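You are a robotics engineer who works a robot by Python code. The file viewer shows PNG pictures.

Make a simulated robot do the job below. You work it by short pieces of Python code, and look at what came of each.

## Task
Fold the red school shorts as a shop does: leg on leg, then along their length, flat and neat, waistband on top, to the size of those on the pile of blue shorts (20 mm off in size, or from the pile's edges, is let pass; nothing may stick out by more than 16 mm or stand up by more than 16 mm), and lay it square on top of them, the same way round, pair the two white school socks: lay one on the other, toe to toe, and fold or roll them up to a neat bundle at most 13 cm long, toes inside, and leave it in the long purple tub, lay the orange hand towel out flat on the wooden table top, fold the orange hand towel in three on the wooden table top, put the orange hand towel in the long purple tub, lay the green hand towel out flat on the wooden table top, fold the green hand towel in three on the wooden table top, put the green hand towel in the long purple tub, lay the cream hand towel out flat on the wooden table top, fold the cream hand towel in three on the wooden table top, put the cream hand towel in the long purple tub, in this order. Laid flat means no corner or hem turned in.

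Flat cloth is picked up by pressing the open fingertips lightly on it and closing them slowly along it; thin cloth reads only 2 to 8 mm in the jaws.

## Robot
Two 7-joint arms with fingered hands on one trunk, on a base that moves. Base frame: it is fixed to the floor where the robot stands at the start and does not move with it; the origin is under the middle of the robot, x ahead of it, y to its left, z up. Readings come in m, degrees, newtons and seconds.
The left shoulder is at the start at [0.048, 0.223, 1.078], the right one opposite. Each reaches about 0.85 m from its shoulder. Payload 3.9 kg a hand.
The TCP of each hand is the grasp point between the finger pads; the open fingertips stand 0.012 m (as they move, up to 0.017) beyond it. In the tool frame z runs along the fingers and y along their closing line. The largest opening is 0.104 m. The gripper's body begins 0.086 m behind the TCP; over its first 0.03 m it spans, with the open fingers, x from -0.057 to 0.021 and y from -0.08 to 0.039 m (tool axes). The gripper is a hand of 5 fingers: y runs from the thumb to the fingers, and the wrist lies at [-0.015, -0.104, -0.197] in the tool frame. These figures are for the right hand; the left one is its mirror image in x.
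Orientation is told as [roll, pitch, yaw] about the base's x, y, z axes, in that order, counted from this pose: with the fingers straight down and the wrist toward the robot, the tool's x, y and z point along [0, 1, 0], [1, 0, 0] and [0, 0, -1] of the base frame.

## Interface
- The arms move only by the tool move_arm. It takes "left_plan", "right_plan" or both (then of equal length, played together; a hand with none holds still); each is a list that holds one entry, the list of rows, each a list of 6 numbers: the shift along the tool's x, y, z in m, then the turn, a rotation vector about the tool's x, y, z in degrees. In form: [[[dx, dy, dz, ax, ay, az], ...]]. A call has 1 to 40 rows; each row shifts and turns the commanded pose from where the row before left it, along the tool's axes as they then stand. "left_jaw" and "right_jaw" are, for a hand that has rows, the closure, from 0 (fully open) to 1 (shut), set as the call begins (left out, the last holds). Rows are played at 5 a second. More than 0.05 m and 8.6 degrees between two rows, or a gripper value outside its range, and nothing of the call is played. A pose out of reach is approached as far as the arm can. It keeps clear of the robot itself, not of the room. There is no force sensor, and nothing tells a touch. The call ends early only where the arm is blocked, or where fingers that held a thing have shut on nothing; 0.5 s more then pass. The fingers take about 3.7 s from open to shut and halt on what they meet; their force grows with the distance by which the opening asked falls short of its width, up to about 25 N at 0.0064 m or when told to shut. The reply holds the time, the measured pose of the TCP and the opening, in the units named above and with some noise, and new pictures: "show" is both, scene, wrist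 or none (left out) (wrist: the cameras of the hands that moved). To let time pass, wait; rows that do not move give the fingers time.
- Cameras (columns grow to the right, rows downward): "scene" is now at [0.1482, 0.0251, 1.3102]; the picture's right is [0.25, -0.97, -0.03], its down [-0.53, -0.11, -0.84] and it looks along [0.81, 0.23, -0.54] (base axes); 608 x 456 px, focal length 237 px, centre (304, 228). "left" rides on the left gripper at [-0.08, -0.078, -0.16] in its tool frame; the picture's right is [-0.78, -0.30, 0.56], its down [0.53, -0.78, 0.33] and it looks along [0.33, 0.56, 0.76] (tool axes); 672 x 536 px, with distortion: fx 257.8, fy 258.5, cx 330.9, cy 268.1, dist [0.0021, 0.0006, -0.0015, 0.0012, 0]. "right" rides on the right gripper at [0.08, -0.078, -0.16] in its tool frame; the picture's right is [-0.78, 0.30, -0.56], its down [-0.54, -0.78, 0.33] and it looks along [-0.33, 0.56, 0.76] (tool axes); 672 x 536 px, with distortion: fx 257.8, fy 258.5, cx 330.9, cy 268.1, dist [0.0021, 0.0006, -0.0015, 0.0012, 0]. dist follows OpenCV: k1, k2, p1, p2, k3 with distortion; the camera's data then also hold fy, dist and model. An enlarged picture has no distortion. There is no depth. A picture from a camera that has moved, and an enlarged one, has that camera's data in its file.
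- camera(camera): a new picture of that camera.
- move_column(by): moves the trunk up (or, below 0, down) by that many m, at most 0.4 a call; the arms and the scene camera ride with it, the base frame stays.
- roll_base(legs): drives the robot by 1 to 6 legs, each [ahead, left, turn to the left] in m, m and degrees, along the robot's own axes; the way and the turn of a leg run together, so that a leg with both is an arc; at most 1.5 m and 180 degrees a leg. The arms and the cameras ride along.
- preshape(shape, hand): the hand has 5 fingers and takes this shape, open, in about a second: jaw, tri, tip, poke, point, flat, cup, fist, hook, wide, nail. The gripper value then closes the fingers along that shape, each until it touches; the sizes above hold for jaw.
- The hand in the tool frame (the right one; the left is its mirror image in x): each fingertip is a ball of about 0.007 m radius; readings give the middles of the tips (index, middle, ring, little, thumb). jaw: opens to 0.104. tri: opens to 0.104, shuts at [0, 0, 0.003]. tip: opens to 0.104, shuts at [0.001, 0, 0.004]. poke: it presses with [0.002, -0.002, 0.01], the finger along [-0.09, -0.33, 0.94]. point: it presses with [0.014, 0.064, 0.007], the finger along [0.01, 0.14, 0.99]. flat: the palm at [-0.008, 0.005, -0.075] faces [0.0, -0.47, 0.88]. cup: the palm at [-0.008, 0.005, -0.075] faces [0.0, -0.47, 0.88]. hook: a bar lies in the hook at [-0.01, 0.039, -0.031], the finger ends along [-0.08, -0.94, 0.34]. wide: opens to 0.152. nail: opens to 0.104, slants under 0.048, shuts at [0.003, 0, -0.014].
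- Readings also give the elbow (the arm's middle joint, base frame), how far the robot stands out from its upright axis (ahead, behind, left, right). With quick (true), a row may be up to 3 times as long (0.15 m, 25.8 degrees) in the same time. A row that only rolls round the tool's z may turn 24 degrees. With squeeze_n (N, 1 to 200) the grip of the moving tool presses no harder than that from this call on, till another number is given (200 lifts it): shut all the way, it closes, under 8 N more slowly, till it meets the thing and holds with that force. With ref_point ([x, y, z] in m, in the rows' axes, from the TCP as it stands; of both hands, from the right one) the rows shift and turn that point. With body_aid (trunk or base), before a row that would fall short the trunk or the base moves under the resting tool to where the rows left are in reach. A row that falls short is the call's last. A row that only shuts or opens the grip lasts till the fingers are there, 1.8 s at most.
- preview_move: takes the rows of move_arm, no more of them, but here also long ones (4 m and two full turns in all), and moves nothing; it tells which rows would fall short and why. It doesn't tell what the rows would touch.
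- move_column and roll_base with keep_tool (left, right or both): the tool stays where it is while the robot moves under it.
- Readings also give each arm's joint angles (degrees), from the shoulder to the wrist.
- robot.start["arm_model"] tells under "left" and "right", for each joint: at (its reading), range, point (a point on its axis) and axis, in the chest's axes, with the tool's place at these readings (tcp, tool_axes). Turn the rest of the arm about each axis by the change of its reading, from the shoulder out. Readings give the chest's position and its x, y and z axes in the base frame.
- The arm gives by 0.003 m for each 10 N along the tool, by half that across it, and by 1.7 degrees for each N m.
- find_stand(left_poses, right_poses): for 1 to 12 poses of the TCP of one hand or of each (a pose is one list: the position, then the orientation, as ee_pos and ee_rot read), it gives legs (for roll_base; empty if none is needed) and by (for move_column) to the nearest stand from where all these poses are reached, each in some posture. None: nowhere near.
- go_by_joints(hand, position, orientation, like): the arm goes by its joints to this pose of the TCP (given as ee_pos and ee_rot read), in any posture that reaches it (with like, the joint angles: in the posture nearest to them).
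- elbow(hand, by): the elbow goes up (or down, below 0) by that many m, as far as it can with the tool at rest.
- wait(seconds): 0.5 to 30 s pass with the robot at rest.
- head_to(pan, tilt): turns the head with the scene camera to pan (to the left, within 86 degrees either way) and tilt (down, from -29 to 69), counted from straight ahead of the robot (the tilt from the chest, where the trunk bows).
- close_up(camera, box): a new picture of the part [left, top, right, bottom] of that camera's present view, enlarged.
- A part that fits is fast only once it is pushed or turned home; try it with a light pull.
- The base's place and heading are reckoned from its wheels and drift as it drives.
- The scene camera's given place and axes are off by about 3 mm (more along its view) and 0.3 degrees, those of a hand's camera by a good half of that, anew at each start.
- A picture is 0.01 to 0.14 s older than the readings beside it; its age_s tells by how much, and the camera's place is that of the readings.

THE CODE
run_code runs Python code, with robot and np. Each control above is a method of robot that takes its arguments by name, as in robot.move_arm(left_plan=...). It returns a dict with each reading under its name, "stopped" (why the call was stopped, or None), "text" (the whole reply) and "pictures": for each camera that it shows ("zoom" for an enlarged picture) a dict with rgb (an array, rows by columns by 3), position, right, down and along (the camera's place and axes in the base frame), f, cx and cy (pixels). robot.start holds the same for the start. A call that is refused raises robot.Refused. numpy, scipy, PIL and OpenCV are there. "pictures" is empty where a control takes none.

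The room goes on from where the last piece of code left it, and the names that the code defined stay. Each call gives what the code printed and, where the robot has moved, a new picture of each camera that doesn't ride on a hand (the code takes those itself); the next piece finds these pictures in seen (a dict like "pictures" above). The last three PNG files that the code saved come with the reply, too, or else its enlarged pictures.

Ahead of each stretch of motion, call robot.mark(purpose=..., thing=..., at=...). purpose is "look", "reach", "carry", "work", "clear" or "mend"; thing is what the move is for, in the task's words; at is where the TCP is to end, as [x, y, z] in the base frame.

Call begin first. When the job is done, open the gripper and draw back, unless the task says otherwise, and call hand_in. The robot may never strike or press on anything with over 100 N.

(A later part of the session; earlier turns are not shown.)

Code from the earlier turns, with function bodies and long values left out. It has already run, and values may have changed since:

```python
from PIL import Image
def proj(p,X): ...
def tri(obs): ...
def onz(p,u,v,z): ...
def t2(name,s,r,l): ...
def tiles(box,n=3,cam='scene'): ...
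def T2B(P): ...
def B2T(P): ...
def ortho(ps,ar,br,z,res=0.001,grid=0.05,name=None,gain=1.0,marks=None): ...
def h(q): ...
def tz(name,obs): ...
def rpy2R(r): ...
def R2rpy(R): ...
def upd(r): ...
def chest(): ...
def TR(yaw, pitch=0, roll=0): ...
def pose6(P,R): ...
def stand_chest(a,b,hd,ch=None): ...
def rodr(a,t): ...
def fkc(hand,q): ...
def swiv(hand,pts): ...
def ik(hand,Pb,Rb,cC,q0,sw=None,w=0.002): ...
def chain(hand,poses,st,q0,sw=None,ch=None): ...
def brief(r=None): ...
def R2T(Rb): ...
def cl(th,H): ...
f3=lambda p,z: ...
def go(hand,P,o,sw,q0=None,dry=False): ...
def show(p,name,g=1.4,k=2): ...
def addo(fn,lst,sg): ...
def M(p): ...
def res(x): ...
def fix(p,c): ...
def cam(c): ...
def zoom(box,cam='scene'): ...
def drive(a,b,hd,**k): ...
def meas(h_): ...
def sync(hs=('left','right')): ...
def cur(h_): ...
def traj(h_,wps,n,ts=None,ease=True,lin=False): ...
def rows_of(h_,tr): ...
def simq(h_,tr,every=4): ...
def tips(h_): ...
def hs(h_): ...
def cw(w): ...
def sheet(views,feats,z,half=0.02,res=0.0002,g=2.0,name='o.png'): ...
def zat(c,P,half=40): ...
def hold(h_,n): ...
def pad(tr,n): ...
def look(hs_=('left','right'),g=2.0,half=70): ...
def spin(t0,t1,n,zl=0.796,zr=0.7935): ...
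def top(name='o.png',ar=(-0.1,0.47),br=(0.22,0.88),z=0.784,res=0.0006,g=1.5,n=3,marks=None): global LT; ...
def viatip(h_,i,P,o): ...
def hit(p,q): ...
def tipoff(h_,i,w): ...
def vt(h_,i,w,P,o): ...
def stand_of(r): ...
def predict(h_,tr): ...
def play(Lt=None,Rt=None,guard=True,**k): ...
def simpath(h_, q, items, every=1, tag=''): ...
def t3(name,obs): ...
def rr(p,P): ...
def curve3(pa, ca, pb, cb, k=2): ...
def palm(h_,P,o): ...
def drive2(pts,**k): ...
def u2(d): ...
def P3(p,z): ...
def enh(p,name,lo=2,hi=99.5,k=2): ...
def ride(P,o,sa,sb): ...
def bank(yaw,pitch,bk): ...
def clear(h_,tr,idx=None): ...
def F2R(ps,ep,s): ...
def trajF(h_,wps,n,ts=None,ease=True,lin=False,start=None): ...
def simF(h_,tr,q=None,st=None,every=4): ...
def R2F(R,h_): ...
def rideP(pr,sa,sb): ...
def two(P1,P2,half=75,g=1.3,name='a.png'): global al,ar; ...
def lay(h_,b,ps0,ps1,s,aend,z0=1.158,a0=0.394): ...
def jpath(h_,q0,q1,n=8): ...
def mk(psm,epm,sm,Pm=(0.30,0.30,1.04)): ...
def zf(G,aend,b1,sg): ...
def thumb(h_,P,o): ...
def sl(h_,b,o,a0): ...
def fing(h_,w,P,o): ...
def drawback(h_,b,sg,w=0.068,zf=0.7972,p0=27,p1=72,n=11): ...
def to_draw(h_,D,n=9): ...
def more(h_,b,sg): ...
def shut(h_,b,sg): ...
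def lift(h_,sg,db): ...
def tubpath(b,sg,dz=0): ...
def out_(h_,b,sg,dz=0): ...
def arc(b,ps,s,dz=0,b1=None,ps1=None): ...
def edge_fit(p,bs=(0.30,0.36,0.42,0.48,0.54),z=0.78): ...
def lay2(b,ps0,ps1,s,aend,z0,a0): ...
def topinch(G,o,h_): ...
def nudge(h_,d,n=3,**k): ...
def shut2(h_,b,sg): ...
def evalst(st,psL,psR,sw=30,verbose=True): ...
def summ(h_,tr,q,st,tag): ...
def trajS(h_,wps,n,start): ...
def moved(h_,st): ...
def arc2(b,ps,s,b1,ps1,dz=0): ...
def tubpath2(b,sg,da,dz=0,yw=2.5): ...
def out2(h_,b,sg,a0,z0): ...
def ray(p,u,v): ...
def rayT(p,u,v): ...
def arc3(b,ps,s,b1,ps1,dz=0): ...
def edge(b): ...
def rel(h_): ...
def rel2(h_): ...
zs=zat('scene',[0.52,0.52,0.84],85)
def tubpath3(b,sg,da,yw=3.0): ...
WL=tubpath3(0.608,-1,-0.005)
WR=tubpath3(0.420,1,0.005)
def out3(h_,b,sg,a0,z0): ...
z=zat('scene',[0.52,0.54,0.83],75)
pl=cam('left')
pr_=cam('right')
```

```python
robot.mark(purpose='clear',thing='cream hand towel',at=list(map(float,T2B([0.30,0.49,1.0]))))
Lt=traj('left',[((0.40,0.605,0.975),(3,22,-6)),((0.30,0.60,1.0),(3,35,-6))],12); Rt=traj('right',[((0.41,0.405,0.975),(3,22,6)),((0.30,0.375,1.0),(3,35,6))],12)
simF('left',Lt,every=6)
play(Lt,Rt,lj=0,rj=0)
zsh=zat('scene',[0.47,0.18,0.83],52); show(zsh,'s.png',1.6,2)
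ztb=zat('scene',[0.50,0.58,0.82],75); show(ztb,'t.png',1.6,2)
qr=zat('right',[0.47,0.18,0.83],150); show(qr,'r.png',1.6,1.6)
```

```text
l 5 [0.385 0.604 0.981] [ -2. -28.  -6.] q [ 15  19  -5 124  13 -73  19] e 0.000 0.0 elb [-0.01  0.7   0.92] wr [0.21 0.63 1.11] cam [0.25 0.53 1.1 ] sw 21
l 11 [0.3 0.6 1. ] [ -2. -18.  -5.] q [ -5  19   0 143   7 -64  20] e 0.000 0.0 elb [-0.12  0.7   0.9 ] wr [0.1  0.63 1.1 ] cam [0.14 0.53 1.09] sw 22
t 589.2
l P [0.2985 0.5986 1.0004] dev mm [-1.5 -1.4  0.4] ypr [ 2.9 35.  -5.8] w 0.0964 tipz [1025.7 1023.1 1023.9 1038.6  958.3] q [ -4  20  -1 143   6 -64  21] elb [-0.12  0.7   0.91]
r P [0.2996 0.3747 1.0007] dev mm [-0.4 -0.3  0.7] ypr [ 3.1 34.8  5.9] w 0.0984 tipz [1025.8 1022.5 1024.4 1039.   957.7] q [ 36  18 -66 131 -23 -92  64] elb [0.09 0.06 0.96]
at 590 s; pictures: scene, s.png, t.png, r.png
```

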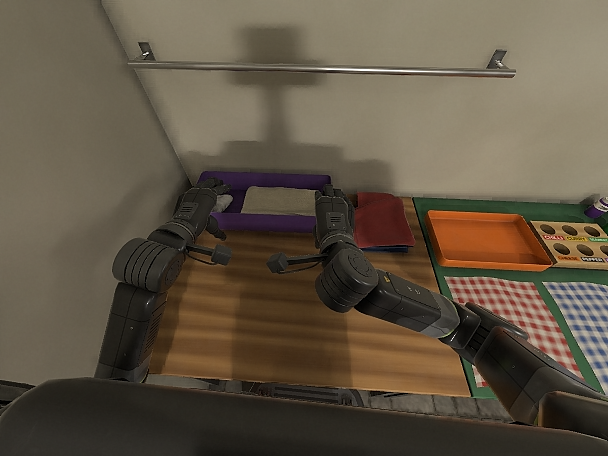

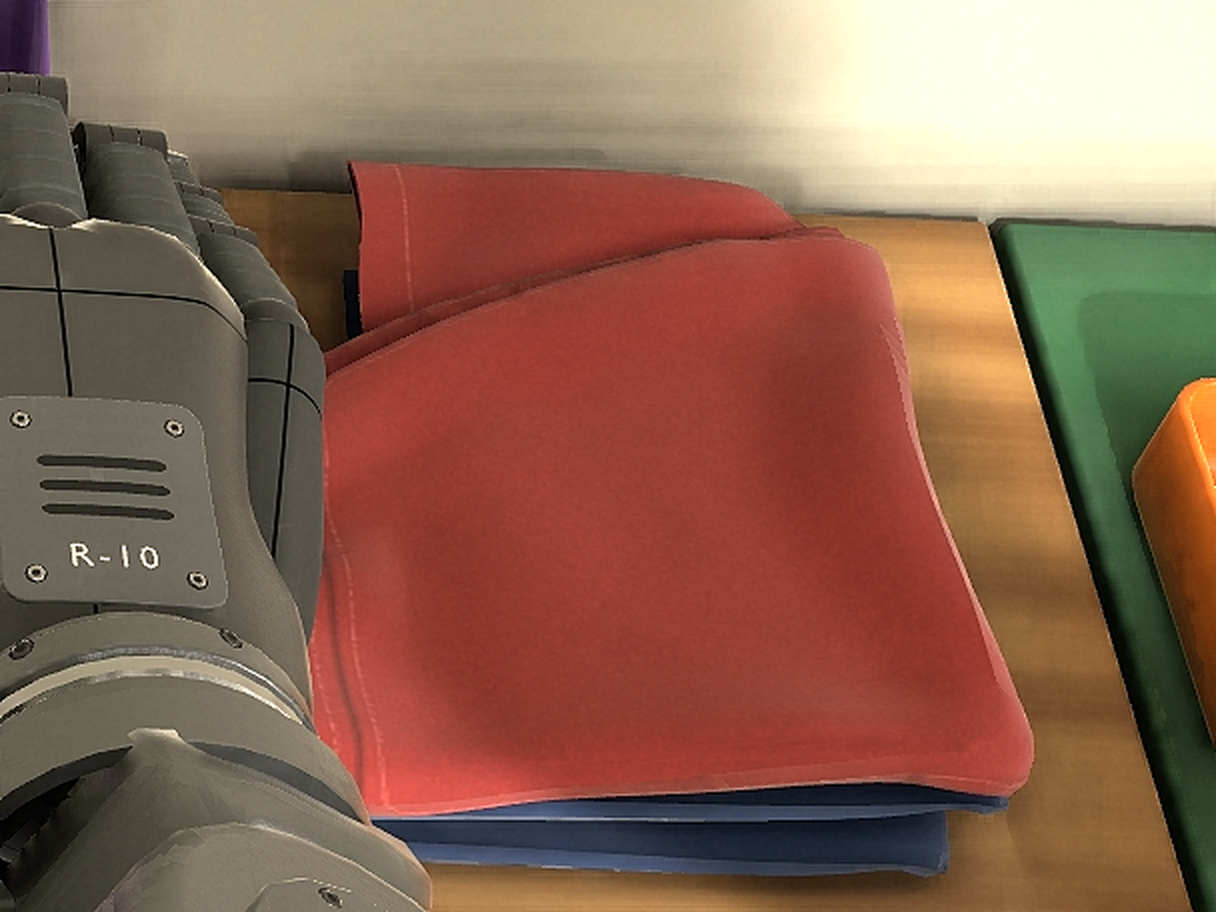

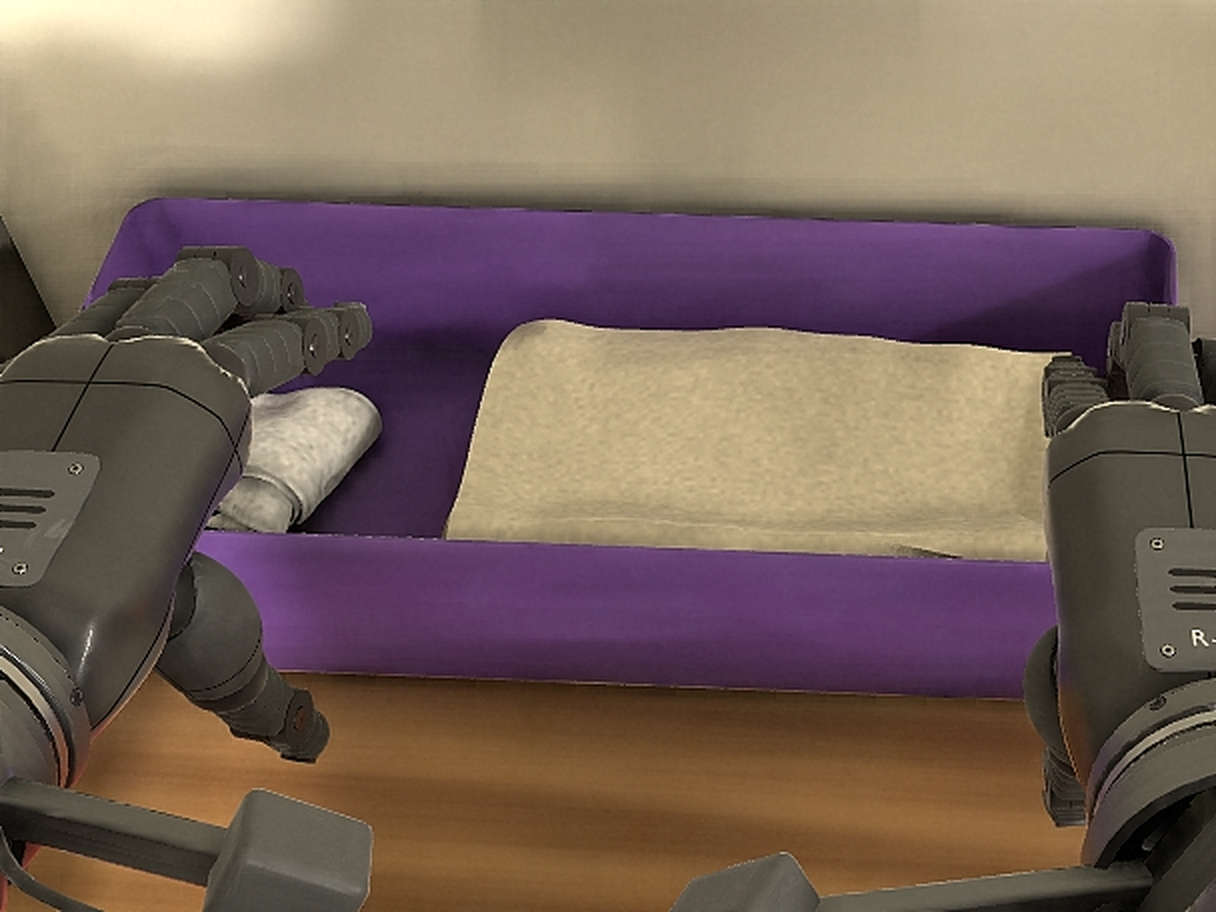

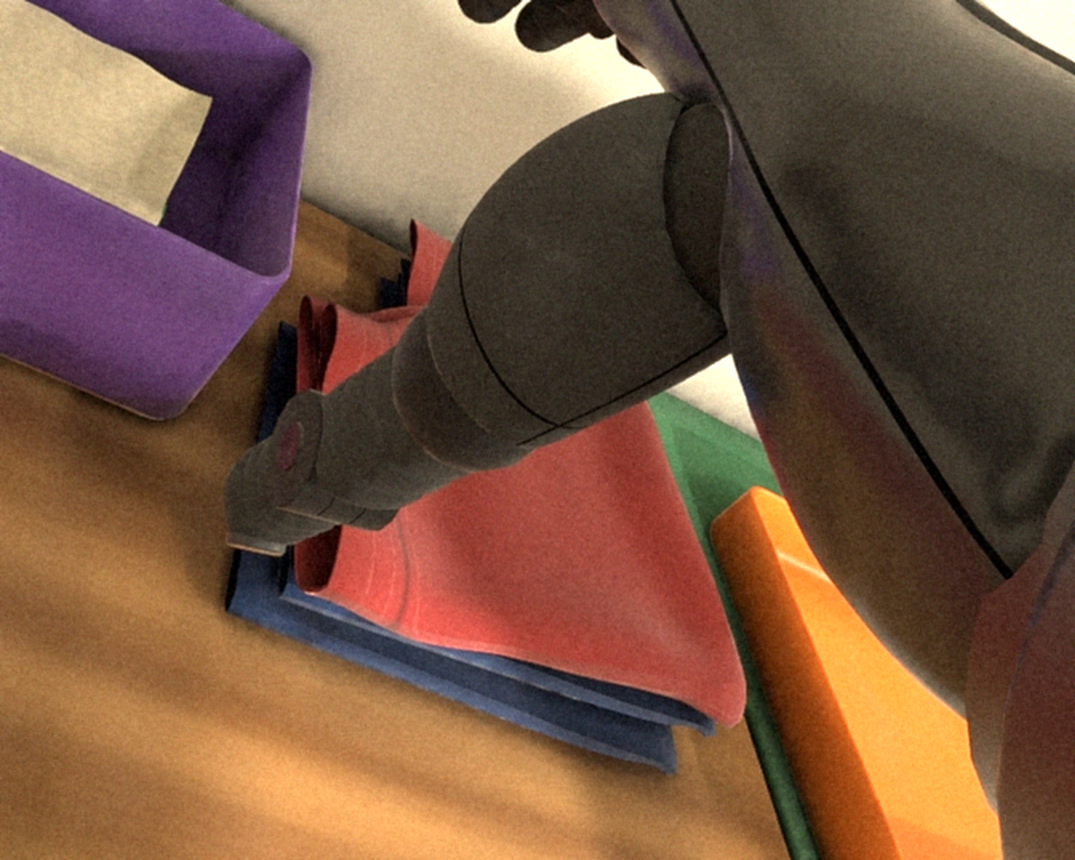

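```python
for uv,z_ in [((381,425),0.808),((350,390),0.82),((290,530),0.80)]: print('sock',B2T(onz(ztb,uv[0]/2,uv[1]/2,z_)))
print('tub left rim',B2T(onz(ztb,100/2,275/2,0.873)))
k=2/1.6
print(tz('red front right',[(zsh,(1015,793)),(qr,(733*k,725*k))]),tz('blue top front right',[(zsh,(1004,810)),(qr,(711*k,735*k))]),tz('red back left',[(zsh,(350,162)),(qr,(414*k,220*k))]))
two([0.50,0.74,0.81],[0.50,0.74,0.81],45,2.0)
```

```text
sock [0.5177 0.687  0.808 ]
sock [0.5259 0.7005 0.82  ]
sock [0.4602 0.712  0.8   ]
tub left rim [0.5304 0.7966 0.873 ]
red front right [0.3796 0.0816 0.8158] [0.0015, 0.0015]
blue top front right [0.3844 0.0779 0.8001] [0.0011, 0.0011]
red back left [0.5878 0.2488 0.8232] [0.001, 0.001]
[0.3796 0.0816 0.8158] [0.3844 0.0779 0.8001] [0.5878 0.2488 0.8232]
at 593 s; pictures: a.png
```

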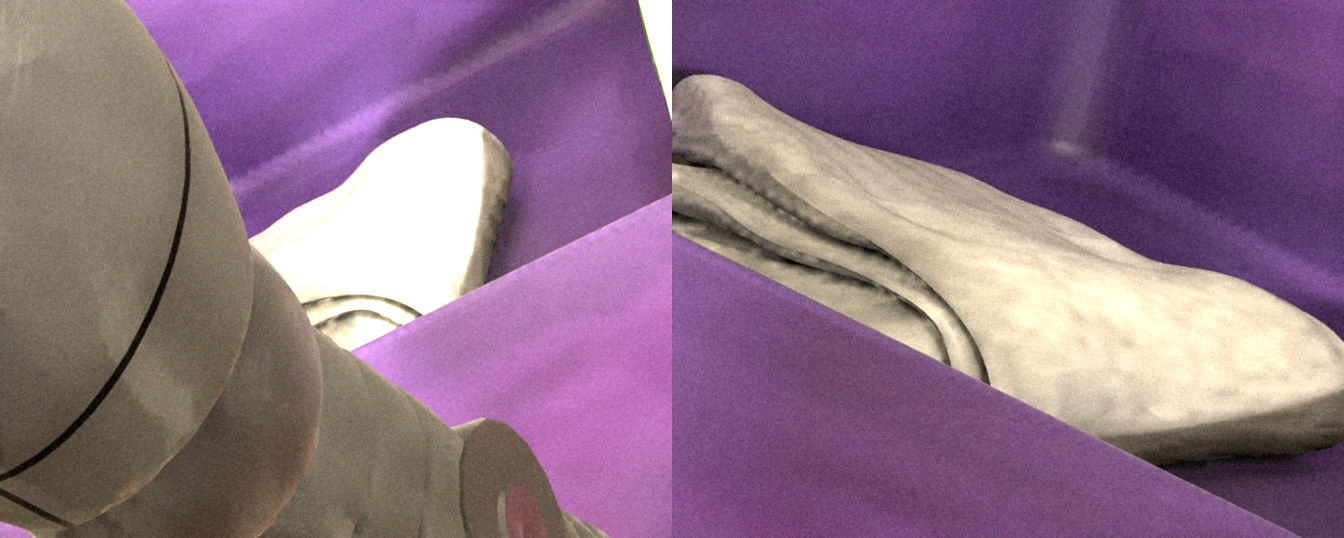

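Request:
hand_in()

```text
Handed in.
```

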